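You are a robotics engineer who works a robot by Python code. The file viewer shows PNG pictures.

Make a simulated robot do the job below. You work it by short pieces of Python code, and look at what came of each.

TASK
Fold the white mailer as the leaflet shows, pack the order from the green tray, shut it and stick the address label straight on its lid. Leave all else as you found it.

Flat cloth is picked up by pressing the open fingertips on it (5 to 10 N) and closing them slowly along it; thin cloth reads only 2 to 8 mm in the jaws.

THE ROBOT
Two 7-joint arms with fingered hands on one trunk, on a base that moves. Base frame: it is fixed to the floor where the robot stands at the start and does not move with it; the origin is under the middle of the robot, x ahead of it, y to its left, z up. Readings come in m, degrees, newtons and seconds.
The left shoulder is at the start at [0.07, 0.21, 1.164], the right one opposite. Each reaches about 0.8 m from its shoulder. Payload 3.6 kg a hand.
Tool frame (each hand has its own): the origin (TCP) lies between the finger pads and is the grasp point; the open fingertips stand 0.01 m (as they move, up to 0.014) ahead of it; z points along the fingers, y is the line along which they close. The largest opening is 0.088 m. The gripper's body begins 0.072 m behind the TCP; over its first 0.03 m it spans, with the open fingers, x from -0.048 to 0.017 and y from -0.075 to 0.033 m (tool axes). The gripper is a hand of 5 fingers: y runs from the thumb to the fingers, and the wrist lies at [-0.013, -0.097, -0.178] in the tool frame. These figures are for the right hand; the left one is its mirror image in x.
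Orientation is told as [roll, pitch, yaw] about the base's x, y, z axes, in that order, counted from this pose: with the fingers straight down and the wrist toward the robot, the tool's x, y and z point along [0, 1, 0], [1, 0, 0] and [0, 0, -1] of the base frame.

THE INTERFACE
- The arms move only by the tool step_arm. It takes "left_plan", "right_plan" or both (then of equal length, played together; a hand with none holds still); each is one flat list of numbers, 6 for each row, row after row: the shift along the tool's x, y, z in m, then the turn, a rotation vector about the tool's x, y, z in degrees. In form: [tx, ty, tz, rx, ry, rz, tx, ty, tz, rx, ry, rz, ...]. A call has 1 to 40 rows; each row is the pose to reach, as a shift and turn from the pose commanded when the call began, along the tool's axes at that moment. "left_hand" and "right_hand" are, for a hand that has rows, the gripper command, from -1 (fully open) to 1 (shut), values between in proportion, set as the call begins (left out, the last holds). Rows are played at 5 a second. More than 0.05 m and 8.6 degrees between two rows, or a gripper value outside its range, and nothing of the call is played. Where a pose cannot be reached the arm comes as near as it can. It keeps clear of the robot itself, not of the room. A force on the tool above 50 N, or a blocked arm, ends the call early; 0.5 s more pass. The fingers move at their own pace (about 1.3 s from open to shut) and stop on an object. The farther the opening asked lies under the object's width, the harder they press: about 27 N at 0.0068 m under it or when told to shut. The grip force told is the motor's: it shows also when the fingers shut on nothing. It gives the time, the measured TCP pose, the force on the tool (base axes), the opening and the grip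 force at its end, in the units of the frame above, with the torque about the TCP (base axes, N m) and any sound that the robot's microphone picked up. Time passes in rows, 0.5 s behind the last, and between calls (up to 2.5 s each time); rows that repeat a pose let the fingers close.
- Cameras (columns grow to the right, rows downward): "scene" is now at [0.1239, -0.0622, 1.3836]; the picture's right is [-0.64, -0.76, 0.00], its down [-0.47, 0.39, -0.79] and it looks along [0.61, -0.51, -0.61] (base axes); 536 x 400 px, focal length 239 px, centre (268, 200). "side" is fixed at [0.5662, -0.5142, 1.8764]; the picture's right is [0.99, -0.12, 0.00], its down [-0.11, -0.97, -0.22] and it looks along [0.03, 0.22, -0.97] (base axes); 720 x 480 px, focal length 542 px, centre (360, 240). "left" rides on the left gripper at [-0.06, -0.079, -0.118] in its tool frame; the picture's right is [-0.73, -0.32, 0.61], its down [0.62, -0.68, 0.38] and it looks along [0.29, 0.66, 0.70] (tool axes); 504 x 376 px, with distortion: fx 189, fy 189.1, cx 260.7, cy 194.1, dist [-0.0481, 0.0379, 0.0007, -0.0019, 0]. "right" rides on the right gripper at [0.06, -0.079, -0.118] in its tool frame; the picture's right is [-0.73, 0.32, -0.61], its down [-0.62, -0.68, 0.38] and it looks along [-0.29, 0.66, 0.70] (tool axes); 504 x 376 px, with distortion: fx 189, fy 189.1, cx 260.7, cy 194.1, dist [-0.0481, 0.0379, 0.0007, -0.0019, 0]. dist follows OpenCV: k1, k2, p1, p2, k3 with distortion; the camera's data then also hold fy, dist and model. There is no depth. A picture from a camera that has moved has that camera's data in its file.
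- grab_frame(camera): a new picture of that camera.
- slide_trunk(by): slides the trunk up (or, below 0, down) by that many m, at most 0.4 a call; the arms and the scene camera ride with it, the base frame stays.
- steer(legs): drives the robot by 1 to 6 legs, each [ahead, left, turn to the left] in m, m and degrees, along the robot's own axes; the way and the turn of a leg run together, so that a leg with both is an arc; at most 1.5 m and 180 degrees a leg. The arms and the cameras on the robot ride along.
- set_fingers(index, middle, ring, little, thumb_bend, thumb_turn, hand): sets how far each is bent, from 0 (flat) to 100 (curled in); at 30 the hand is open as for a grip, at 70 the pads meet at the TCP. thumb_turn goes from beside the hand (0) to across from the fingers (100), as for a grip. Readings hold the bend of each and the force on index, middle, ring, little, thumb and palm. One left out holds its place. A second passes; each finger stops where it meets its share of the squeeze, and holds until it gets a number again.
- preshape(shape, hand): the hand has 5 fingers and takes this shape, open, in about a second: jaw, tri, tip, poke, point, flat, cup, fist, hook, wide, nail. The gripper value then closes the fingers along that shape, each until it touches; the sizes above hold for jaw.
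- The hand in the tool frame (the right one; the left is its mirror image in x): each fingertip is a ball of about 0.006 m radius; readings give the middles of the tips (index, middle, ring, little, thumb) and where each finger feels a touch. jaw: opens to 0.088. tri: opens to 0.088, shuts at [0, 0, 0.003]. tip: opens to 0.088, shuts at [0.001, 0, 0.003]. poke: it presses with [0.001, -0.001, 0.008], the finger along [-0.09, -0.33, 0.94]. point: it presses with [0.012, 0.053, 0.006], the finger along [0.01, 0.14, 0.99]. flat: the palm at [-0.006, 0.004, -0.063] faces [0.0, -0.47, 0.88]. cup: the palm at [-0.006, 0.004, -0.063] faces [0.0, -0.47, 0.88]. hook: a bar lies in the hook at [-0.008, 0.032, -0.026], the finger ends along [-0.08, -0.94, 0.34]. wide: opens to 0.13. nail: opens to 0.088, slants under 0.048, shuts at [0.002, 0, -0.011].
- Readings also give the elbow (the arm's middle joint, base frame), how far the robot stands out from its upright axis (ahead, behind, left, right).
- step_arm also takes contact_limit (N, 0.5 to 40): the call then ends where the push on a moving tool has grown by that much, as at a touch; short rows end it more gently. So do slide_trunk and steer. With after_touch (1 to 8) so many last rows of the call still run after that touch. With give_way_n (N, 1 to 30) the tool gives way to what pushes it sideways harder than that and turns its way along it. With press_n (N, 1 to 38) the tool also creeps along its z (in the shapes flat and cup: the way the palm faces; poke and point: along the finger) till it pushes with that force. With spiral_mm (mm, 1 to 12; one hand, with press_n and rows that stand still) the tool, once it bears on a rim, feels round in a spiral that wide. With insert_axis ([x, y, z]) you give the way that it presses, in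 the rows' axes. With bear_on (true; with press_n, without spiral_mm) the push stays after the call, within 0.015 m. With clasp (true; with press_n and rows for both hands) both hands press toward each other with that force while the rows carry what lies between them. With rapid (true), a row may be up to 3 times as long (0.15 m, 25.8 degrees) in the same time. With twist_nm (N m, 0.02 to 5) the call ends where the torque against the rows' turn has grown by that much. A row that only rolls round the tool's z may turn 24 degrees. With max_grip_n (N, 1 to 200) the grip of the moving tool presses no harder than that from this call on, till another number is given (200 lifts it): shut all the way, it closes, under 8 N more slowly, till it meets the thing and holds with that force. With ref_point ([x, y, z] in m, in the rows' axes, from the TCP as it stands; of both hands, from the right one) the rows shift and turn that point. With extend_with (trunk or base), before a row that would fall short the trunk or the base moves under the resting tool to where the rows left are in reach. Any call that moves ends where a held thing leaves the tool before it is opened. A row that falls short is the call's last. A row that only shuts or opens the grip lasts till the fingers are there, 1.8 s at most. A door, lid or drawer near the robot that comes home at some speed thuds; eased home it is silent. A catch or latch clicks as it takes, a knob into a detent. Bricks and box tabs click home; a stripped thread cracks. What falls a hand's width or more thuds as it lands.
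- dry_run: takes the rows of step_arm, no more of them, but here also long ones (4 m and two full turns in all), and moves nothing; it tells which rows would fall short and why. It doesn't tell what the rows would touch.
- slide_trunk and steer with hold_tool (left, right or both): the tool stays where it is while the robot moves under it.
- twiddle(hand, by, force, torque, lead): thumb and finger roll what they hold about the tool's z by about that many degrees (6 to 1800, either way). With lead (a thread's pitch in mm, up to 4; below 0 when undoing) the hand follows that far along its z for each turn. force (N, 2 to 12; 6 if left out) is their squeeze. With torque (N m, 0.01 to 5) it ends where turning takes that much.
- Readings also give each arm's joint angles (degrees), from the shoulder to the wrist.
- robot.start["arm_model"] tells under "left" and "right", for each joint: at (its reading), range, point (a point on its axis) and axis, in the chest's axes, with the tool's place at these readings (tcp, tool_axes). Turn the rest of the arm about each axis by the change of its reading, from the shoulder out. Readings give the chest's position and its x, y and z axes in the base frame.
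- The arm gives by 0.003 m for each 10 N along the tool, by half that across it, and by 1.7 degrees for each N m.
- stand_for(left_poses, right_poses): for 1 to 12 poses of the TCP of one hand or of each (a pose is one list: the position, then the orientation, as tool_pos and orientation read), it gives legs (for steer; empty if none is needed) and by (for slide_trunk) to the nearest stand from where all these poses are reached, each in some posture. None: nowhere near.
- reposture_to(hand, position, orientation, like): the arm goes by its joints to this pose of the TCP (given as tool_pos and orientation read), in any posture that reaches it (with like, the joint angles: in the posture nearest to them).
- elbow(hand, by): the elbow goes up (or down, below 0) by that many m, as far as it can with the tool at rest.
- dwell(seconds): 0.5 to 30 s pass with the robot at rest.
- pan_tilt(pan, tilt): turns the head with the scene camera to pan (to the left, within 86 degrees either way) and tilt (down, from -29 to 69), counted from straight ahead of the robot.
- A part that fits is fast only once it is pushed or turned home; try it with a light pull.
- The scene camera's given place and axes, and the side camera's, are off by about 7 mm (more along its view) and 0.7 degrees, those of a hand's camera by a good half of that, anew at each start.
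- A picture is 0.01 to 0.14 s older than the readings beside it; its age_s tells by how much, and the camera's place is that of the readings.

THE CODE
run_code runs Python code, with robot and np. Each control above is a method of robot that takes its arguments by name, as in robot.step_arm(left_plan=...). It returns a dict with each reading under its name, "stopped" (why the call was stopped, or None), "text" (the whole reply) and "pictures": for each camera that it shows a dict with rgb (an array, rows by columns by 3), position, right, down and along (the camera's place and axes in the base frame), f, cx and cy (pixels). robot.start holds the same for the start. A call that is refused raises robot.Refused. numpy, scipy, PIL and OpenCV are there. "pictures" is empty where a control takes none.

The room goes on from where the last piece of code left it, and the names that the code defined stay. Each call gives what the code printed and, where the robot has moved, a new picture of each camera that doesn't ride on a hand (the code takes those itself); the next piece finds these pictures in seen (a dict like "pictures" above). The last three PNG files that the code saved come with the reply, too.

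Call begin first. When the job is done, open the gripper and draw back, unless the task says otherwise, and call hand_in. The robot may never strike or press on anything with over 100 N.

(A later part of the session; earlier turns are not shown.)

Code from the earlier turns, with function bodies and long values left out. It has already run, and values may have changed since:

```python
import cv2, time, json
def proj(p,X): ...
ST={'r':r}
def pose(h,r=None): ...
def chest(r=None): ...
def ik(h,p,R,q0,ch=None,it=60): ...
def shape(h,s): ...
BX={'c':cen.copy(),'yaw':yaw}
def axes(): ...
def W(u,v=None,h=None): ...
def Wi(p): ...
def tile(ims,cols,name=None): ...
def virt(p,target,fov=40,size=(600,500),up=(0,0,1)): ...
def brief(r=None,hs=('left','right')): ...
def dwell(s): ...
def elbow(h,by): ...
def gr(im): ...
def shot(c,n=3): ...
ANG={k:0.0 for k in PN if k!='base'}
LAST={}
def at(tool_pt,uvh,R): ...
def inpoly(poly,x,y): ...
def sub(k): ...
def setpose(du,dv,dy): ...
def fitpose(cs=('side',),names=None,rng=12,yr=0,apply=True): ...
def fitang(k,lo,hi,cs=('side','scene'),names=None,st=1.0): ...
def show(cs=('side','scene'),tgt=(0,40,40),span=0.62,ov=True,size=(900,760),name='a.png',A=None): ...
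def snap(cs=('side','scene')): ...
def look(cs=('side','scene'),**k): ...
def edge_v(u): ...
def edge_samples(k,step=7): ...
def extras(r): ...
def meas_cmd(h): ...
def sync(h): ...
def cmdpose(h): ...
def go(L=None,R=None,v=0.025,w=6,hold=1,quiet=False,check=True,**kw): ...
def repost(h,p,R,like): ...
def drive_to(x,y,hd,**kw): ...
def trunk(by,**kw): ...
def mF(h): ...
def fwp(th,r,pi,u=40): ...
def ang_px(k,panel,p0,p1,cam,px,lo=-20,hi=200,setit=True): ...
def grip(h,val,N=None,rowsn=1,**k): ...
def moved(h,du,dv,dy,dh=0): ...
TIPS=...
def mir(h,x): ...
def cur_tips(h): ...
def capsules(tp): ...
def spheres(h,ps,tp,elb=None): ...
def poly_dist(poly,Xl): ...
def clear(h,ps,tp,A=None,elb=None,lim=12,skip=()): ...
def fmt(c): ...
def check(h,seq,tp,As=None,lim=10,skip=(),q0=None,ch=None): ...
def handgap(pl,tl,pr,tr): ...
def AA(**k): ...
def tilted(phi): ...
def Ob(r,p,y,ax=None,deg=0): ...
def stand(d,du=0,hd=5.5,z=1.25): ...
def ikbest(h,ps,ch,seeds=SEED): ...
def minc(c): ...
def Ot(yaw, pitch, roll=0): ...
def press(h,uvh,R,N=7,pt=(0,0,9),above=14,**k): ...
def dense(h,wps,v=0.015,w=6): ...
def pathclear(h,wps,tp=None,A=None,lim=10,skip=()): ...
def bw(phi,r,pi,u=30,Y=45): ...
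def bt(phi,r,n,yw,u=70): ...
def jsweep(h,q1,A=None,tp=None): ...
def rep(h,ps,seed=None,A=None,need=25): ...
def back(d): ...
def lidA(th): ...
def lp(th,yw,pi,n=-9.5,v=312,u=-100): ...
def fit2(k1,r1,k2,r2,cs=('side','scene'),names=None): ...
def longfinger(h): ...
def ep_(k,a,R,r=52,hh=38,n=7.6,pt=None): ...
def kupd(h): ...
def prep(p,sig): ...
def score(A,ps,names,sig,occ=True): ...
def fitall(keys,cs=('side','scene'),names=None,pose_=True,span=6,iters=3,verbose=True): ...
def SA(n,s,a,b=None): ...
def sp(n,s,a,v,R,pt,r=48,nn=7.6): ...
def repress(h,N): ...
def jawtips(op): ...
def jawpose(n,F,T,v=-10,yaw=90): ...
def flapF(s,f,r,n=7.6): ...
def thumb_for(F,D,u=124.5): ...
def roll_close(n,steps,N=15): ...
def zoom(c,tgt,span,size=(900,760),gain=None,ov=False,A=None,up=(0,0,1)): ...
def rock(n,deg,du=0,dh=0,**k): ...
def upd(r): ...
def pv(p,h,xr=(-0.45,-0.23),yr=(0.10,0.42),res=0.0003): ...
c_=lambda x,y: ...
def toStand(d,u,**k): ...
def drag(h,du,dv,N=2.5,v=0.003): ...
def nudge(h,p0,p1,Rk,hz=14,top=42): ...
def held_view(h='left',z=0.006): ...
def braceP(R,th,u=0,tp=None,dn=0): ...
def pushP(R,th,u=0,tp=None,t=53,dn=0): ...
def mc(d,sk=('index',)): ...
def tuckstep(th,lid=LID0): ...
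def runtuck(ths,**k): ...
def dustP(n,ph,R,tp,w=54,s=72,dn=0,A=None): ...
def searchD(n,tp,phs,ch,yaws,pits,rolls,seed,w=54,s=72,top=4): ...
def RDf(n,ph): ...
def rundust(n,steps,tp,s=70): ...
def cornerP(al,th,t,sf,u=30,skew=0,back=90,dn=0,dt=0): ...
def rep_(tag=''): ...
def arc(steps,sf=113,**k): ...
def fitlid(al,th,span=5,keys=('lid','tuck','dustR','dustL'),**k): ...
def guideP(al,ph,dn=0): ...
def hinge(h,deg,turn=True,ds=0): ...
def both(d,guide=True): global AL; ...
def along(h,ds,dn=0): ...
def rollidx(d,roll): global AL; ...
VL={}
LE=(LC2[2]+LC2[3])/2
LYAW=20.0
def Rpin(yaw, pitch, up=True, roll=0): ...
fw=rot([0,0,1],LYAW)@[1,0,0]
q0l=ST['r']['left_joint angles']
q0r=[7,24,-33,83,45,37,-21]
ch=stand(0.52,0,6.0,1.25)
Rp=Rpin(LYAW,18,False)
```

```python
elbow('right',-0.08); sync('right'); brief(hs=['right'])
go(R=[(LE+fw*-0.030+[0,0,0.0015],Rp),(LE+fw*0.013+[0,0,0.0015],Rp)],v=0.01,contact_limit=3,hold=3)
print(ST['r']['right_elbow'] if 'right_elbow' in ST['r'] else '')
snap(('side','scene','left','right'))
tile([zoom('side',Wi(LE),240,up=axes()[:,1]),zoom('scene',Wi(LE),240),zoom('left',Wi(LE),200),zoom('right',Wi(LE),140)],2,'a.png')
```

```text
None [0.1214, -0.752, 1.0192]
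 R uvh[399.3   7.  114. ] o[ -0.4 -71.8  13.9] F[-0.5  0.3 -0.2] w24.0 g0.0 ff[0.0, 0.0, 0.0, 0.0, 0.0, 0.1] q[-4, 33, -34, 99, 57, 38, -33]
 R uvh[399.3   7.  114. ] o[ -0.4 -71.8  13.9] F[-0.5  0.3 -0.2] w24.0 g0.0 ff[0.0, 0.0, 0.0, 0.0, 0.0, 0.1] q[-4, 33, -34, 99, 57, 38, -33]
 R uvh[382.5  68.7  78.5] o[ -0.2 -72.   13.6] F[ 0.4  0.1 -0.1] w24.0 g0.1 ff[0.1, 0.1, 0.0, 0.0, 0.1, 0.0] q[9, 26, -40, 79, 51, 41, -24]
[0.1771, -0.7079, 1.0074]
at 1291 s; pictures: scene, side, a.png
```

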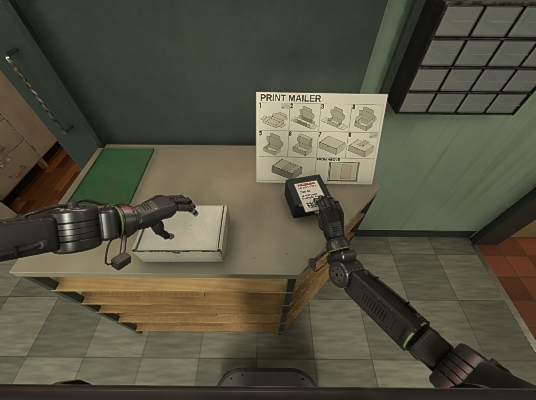

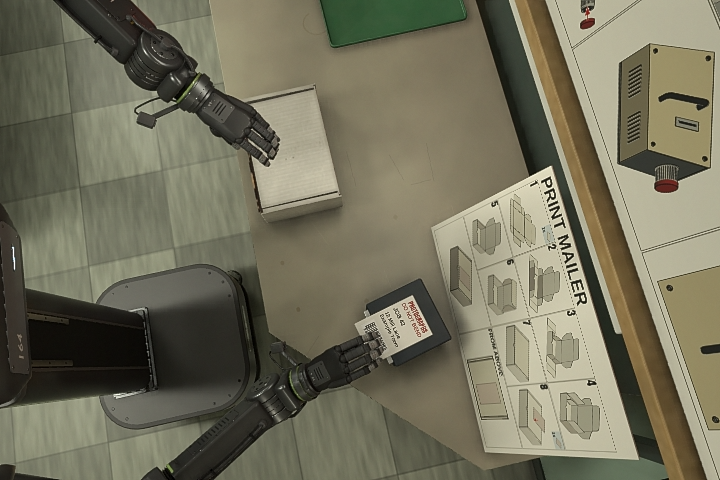

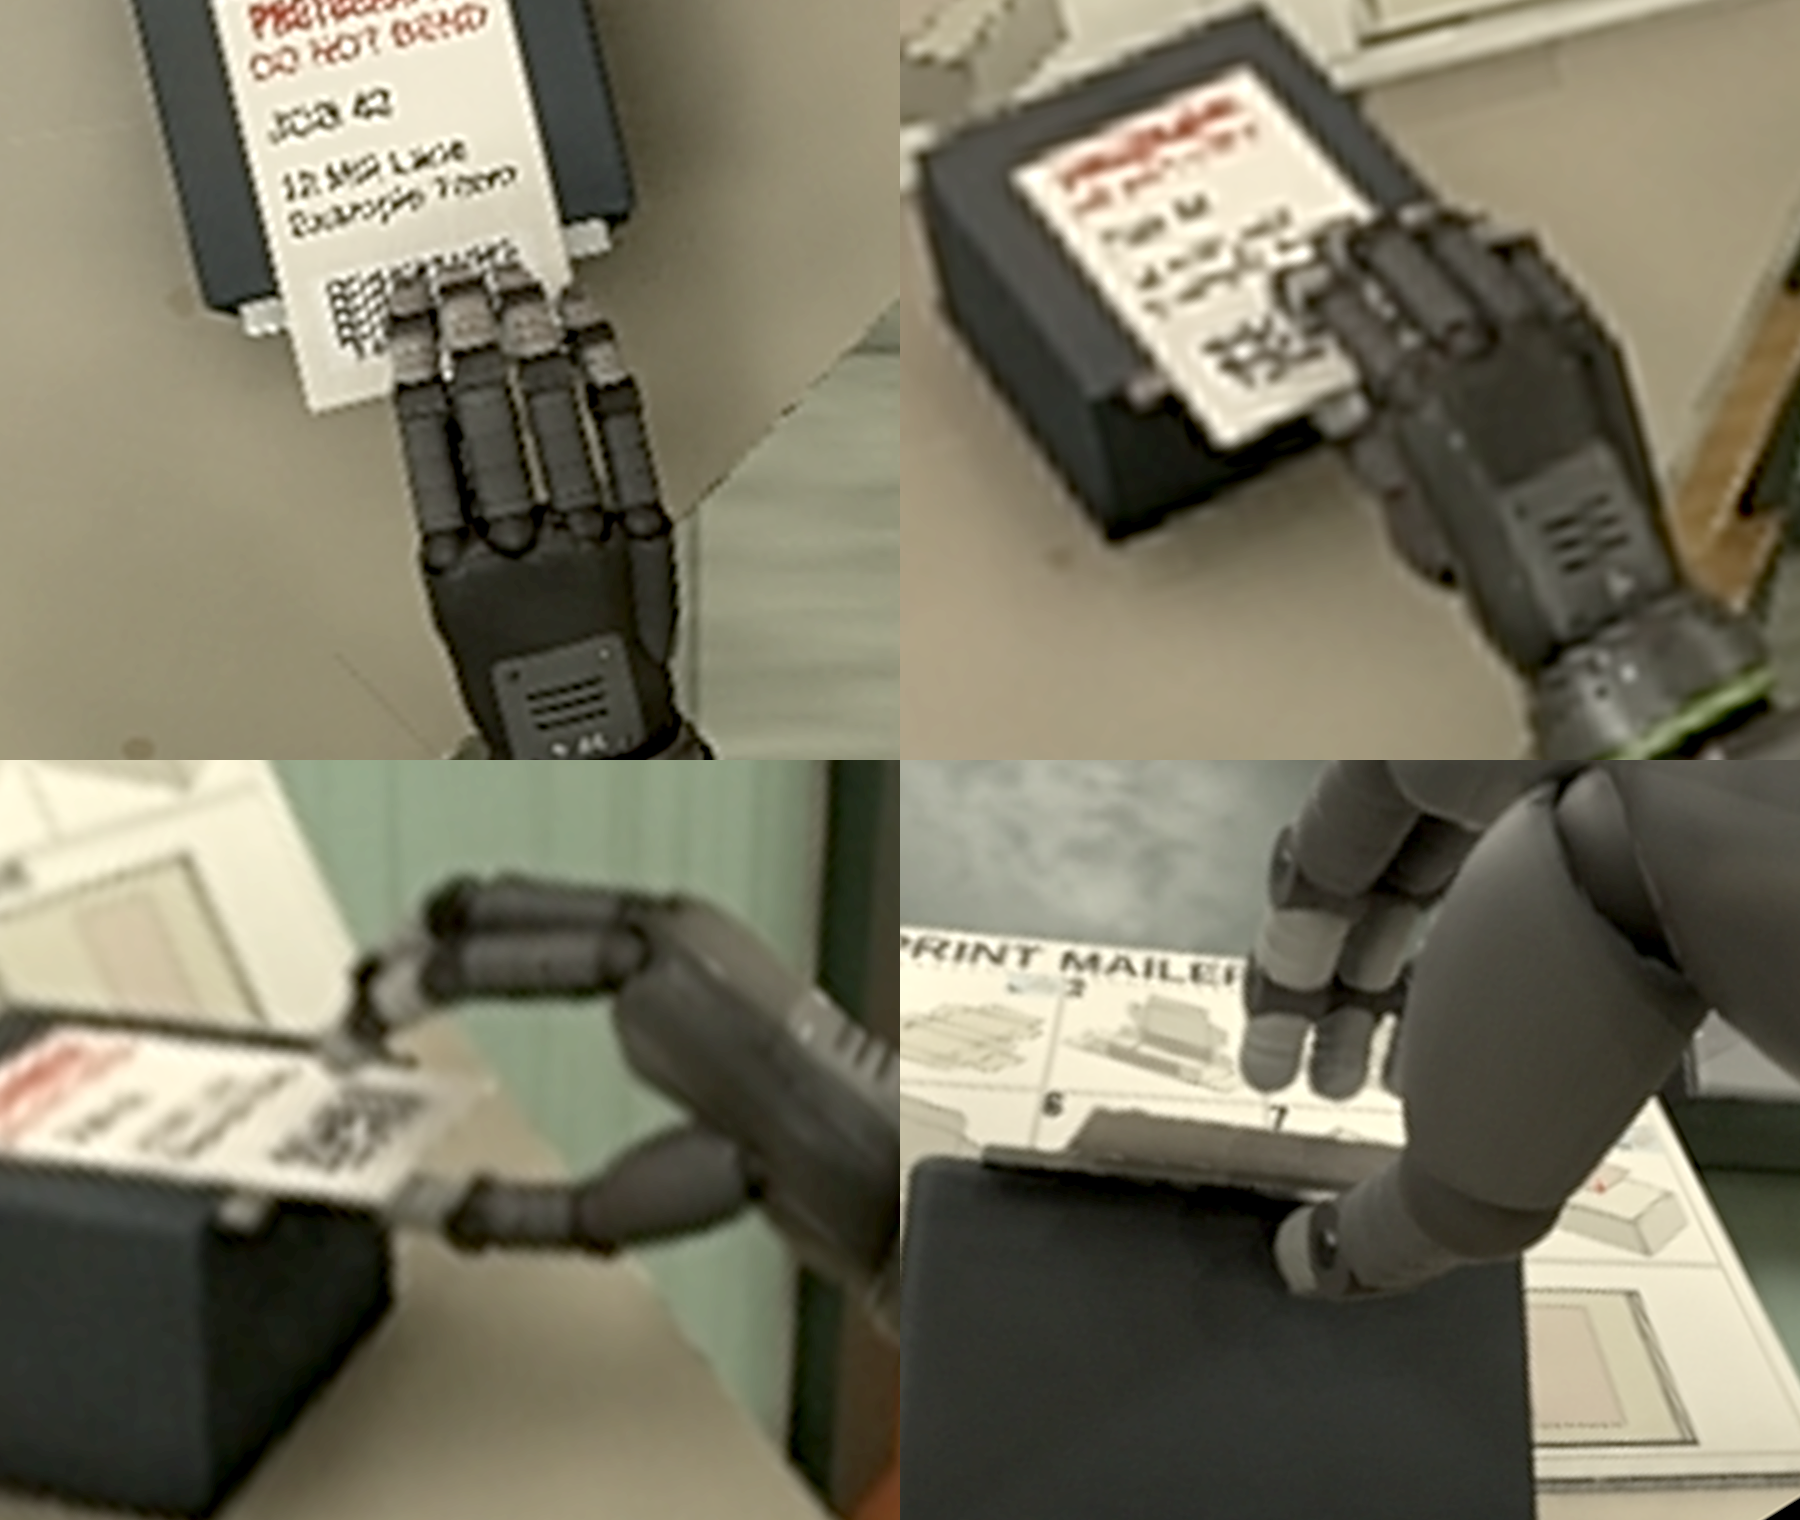

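```python
for val in (0.62,0.78,0.9,1.0):
    grip('right',val,N=14,rowsn=4)
dwell(1.0); print(mF('right'),cur_tips('right'))
def look4(tg,sp=(240,240,200,140)):
    snap(('side','scene','left','right'))
    tile([zoom('side',tg,sp[0],up=axes()[:,1]),zoom('scene',tg,sp[1]),zoom('left',tg,sp[2]),zoom('right',tg,sp[3])],2,'a.png')
look4(Wi(LE+fw*0.03))
```

```text
R uvh[382.6  68.7  78.3] o[  0.6 -72.5  12.7] F[-0.1 -0.1 -0.6] w16.5 g0.1 ff[0.0, 0.0, 0.0, 0.0, 0.0, 0.1] q[9, 26, -40, 78, 51, 42, -24]
 R uvh[382.6  68.7  78.2] o[  0.6 -72.4  12.7] F[ 1.  -0.1  0. ] w8.6 g0.1 ff[0.0, 0.1, 0.0, 0.0, 0.1, 0.1] q[9, 26, -40, 78, 51, 42, -24]
 R uvh[382.6  68.7  78.2] o[  0.6 -72.4  12.7] F[-0.4  0.1  0.4] w4.8 g3.4 ff[0.7, 0.0, 0.2, 0.0, 1.1, 0.1] q[9, 26, -40, 78, 51, 42, -24]
 R uvh[382.6  68.6  78.4] o[  0.5 -72.5  12.8] F[-0.4  1.  -0.4] w1.7 g13.8 ff[6.8, 3.5, 0.7, 0.0, 10.5, 0.1] q[9, 26, -40, 78, 51, 42, -24]
[-0.01  0.04  0.42] [[  3.8   5.4   2.7]
 [ -9.3   5.3   2.3]
 [-22.8   4.9  -0.7]
 [-36.3   2.7  -9.7]
 [  0.7  -3.6   1.4]]
at 1299 s; pictures: scene, side, a.png
```

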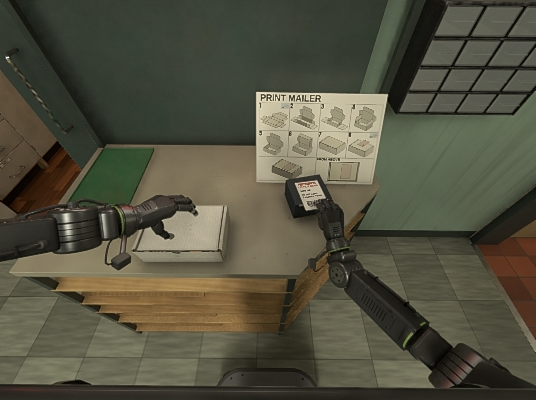

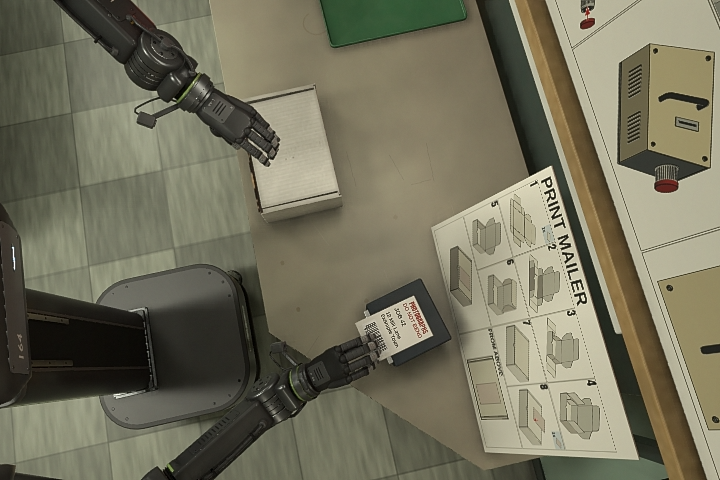

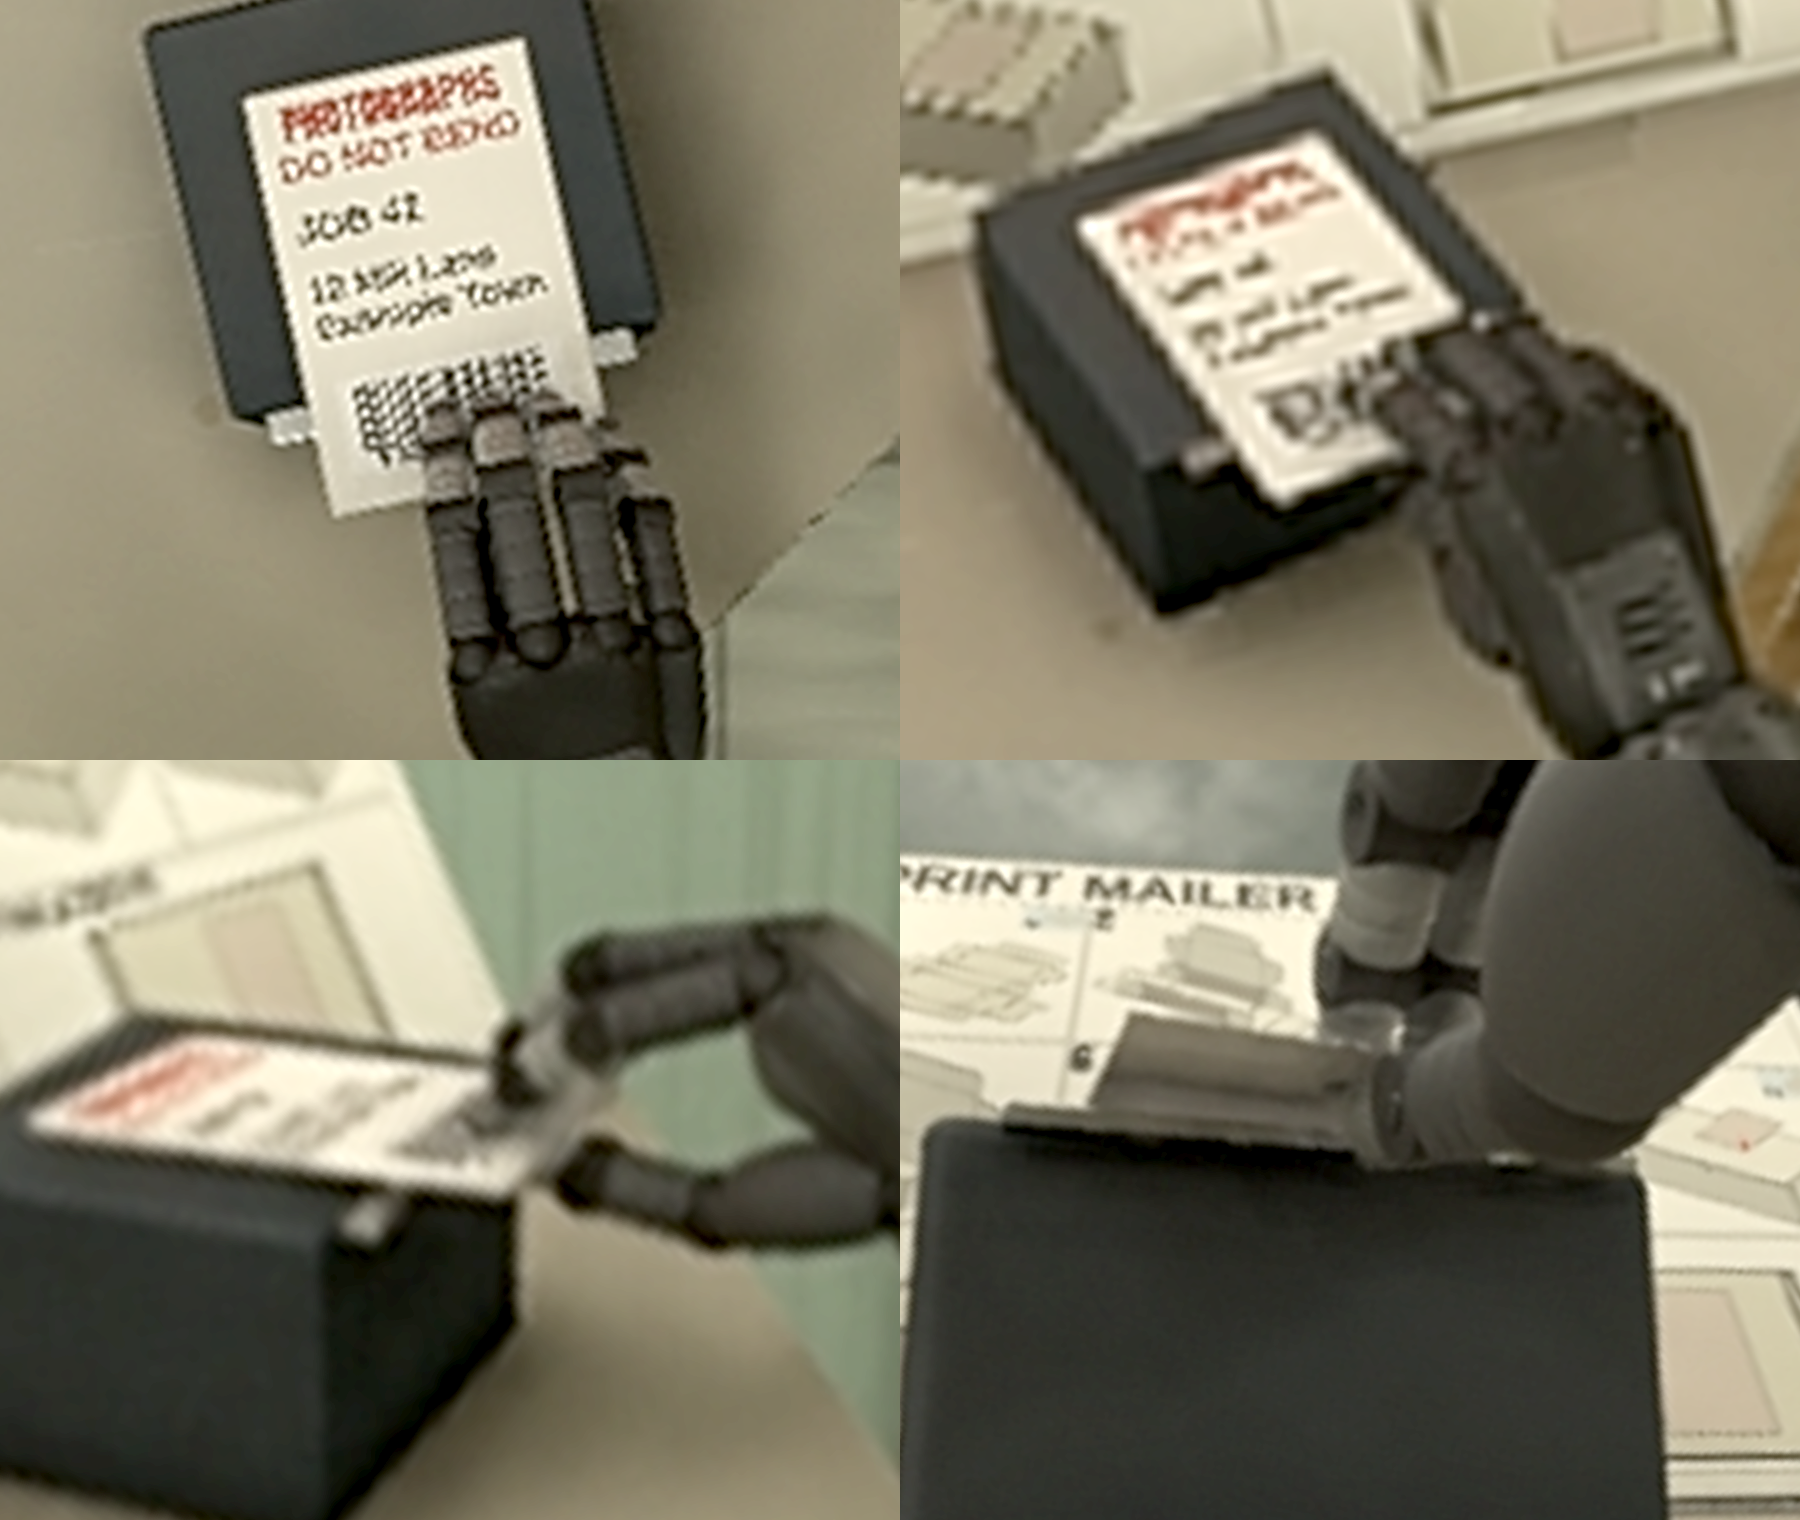

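```python
P0=cmdpose('right')[0].copy()
for dz,dx in ((4,0.3),(8,0.8),(13,1.5)):
    r=go(R=(P0+fw*dx/1000+[0,0,dz/1000],Rp),v=0.003,contact_limit=4,hold=3); print(mF('right'))
    if r['stopped']: break
look4(Wi(LE+fw*0.04),(240,240,220,160))
```

```text
R uvh[383.8  69.7  83.3] o[  0.8 -72.   12.6] F[0.1 0.6 0.8] w2.0 g14.2 ff[6.8, 3.2, 0.6, 0.0, 10.2, 0.0] q[9, 26, -39, 80, 52, 40, -25]
[0.11 0.32 0.29]
 R uvh[383.4  68.4  85.6] o[  0.7 -72.   12.7] F[-0.1  0.1  0. ] w2.0 g14.0 ff[6.5, 3.0, 0.6, 0.0, 9.8, 0.1] q[9, 26, -39, 81, 52, 40, -25]
[0.21 0.25 0.28]
 R uvh[384.3  70.1  91.3] o[  0.8 -72.   12.7] F[ 0.6 -0.3  0.2] w0.6 g13.8 ff[7.3, 3.1, 0.5, 0.2, 10.9, 0.0] q[8, 26, -38, 82, 52, 39, -26]
[-0.05 -0.2   0.11]
at 1302 s; pictures: scene, side, a.png
```

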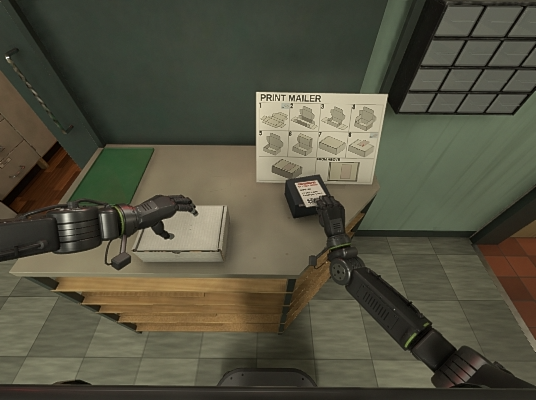

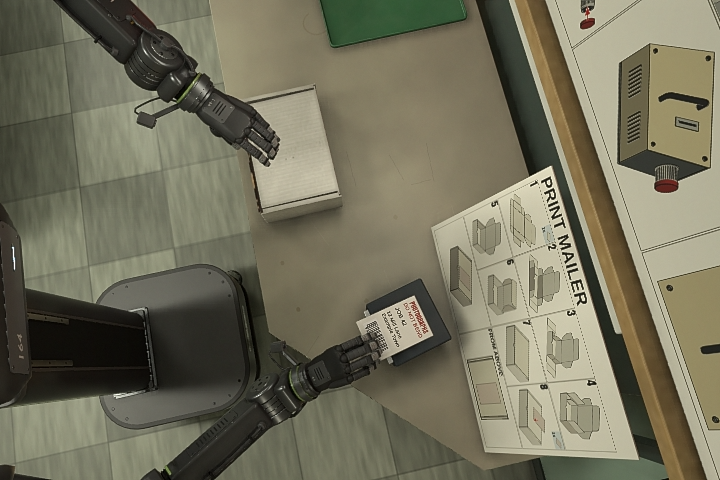

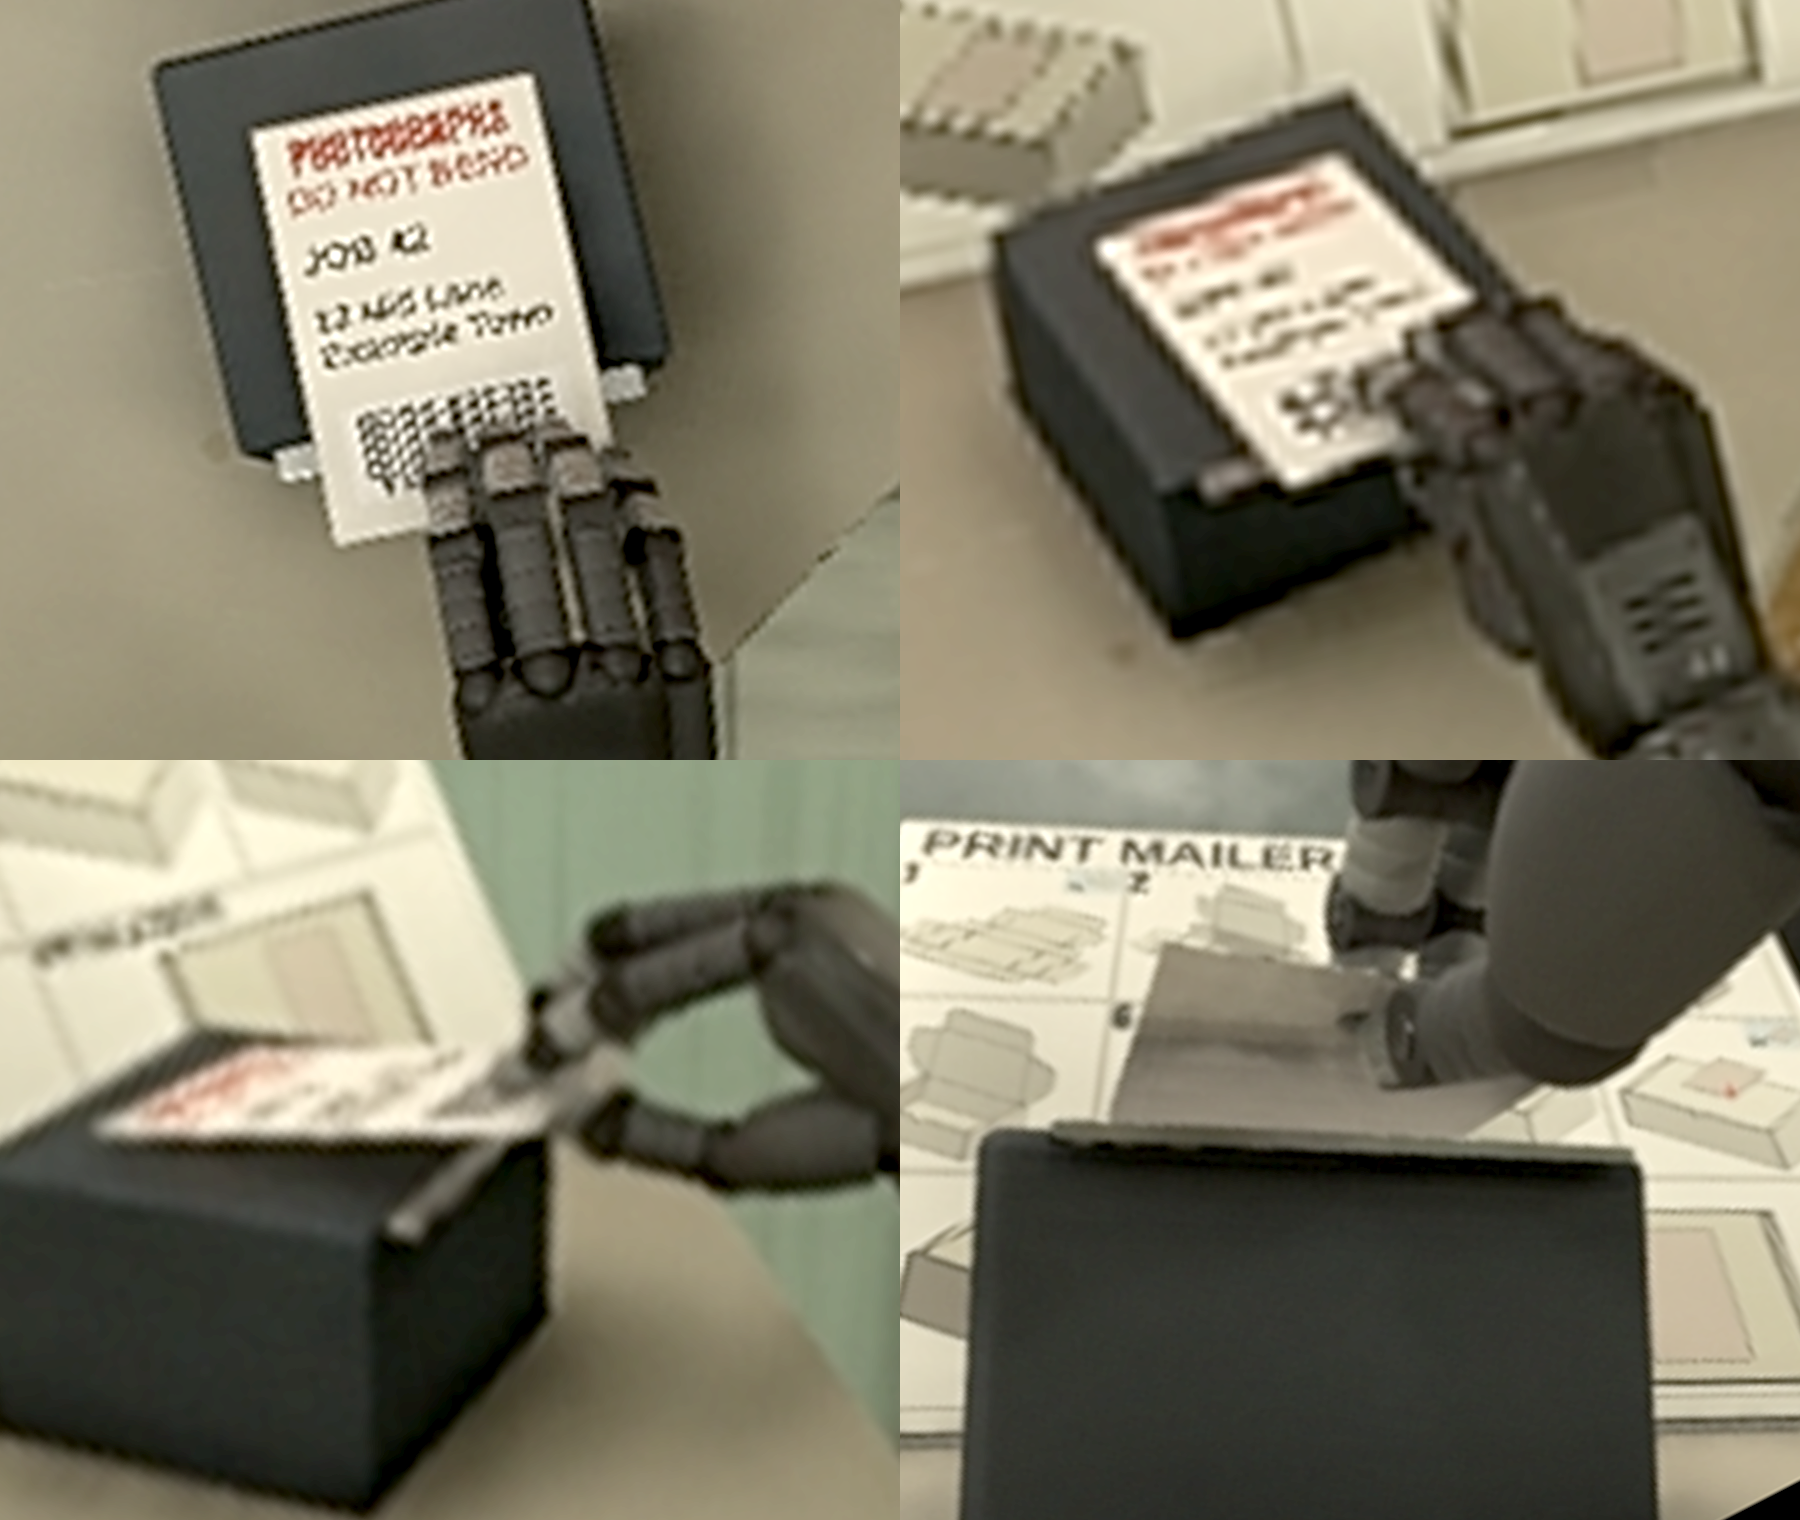

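```python
for dz,dx in ((22,2.5),(32,4),(45,6)):
    r=go(R=(P0+fw*dx/1000+[0,0,dz/1000],Rp),v=0.004,contact_limit=4,hold=3); print(mF('right'))
    if r['stopped']: break
look4(Wi(LE+fw*0.05+[0,0,0.02]),(240,240,220,160))
```

```text
R uvh[382.4  69.5 102. ] o[  0.8 -72.   12.7] F[ 0.6 -0.7 -0.2] w0.6 g13.8 ff[7.0, 2.7, 0.3, 0.4, 10.5, 0.0] q[8, 26, -37, 84, 53, 37, -27]
[-0.36 -0.07  0.17]
 R uvh[381.1  71.1 110.5] o[  0.8 -71.9  12.7] F[-0.3 -0.7  0.1] w0.3 g13.9 ff[7.7, 2.4, 0.3, 0.5, 11.0, 0.0] q[8, 26, -36, 86, 54, 35, -29]
[-0.19  0.16  0.25]
 R uvh[381.7  75.2 122.7] o[ -1.1 -72.1  14.8] F[ 0.4 -1.1 -0.2] w0.6 g14.6 ff[8.5, 2.9, 0.1, 0.0, 11.0, 0.1] q[7, 26, -34, 89, 55, 33, -30]
[-0.04  0.19  0.17]
at 1307 s; pictures: scene, side, a.png
```

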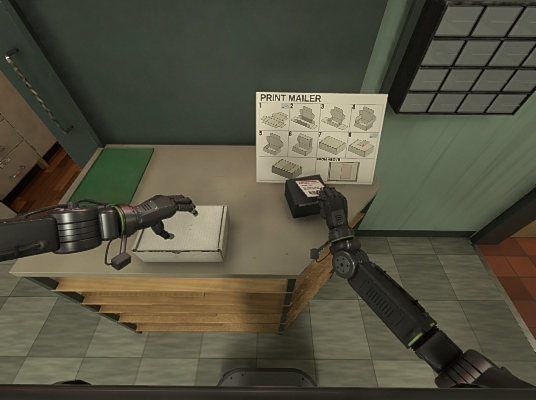

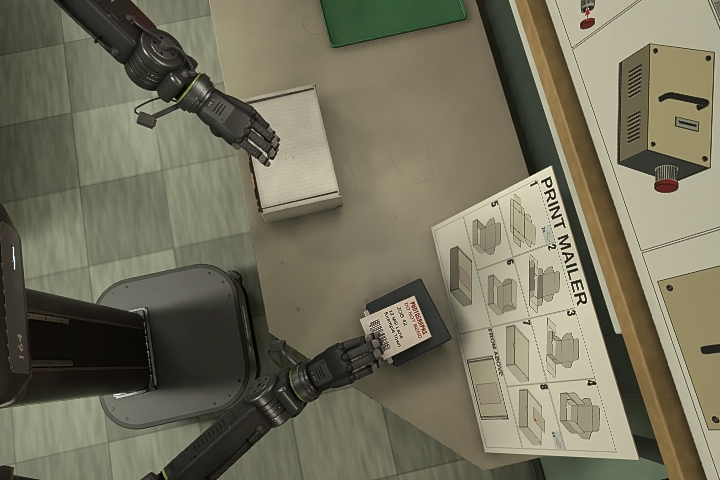

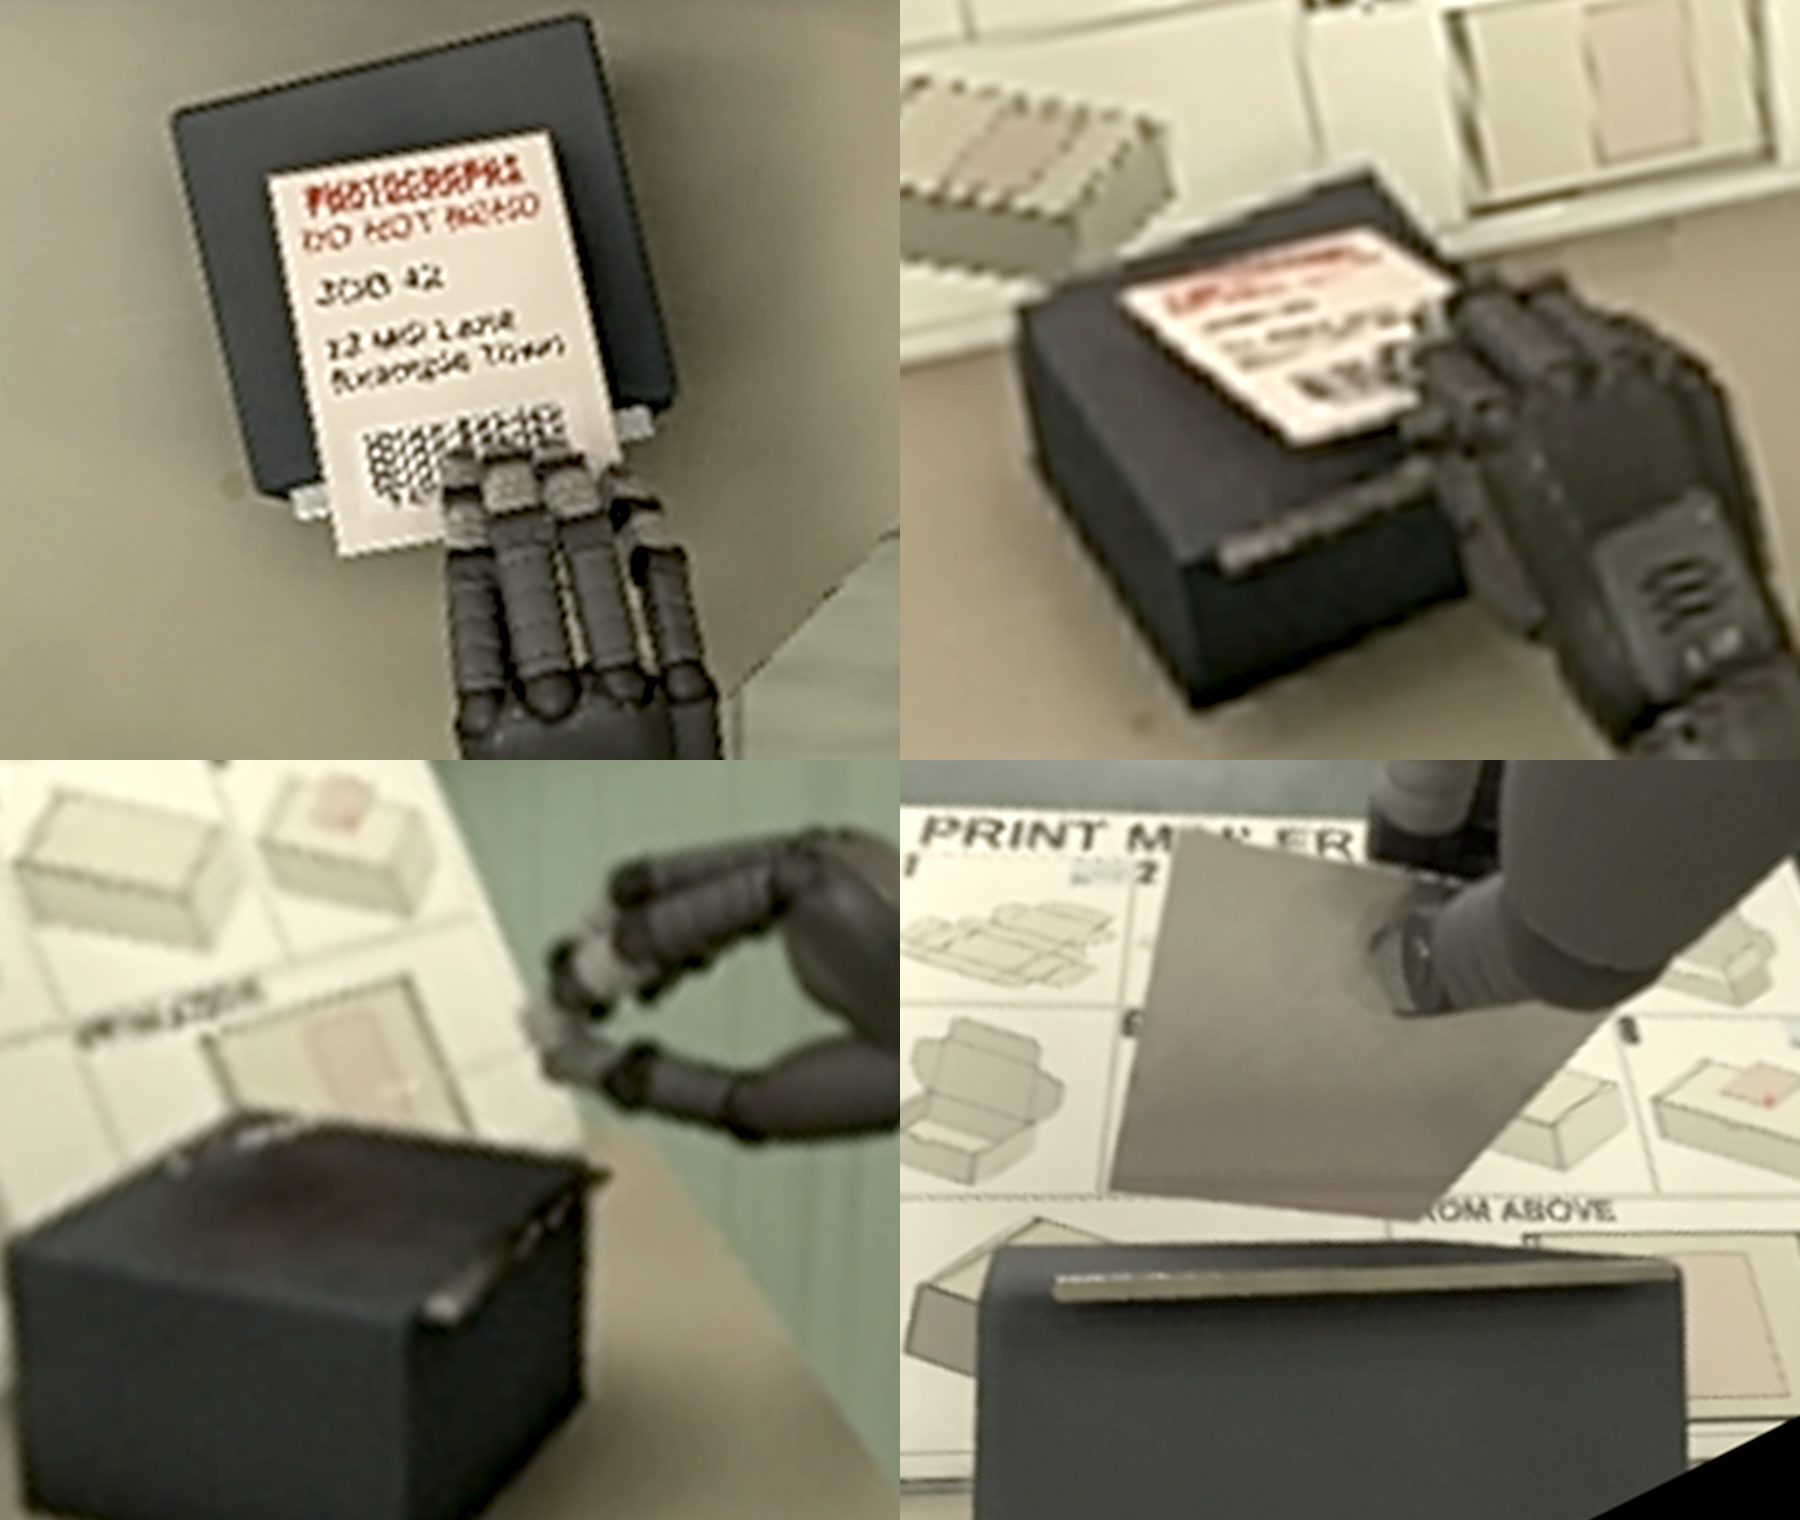

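```python
go(R=[(P0+fw*0.004+[0,0,0.075],Rp),(P0-fw*0.03+[0,0,0.095],Rp)],v=0.008,hold=4)
dwell(1.0)
def lviews(cs=('side','scene','left','right'),cen=None,half=0.085,pts=None,size=(800,700)):
    global VL
    p0,R0=pose('right'); cen=p0+R0[:,2]*0.045 if cen is None else cen; ims=[]
    for c in cs:
        p=LAST[c]=shot(c,5); d=np.linalg.norm(cen-p['position']); q=virt(p,cen,np.degrees(2*np.arctan(half/d)),size,up=axes()[:,1] if c=='side' else (0,0,1)); VL[c]=q
        im=q['rgb'].copy()
        if pts is not None:
            for uv in proj(q,np.array(pts)): cv2.circle(im,tuple(int(round(x)) for x in uv),3,(0,255,0),-1)
        ims.append(im)
    tile(ims,2,'a.png')
lviews()
```

```text
R uvh[390.6  38.5 172.2] o[ -1.2 -72.   14.8] F[ 0.6 -0.3 -0.7] w0.6 g13.6 ff[7.3, 2.4, 0.8, 0.7, 11.3, 0.1] q[-2, 28, -25, 105, 61, 23, -40]
at 1311 s; pictures: scene, side, a.png
```

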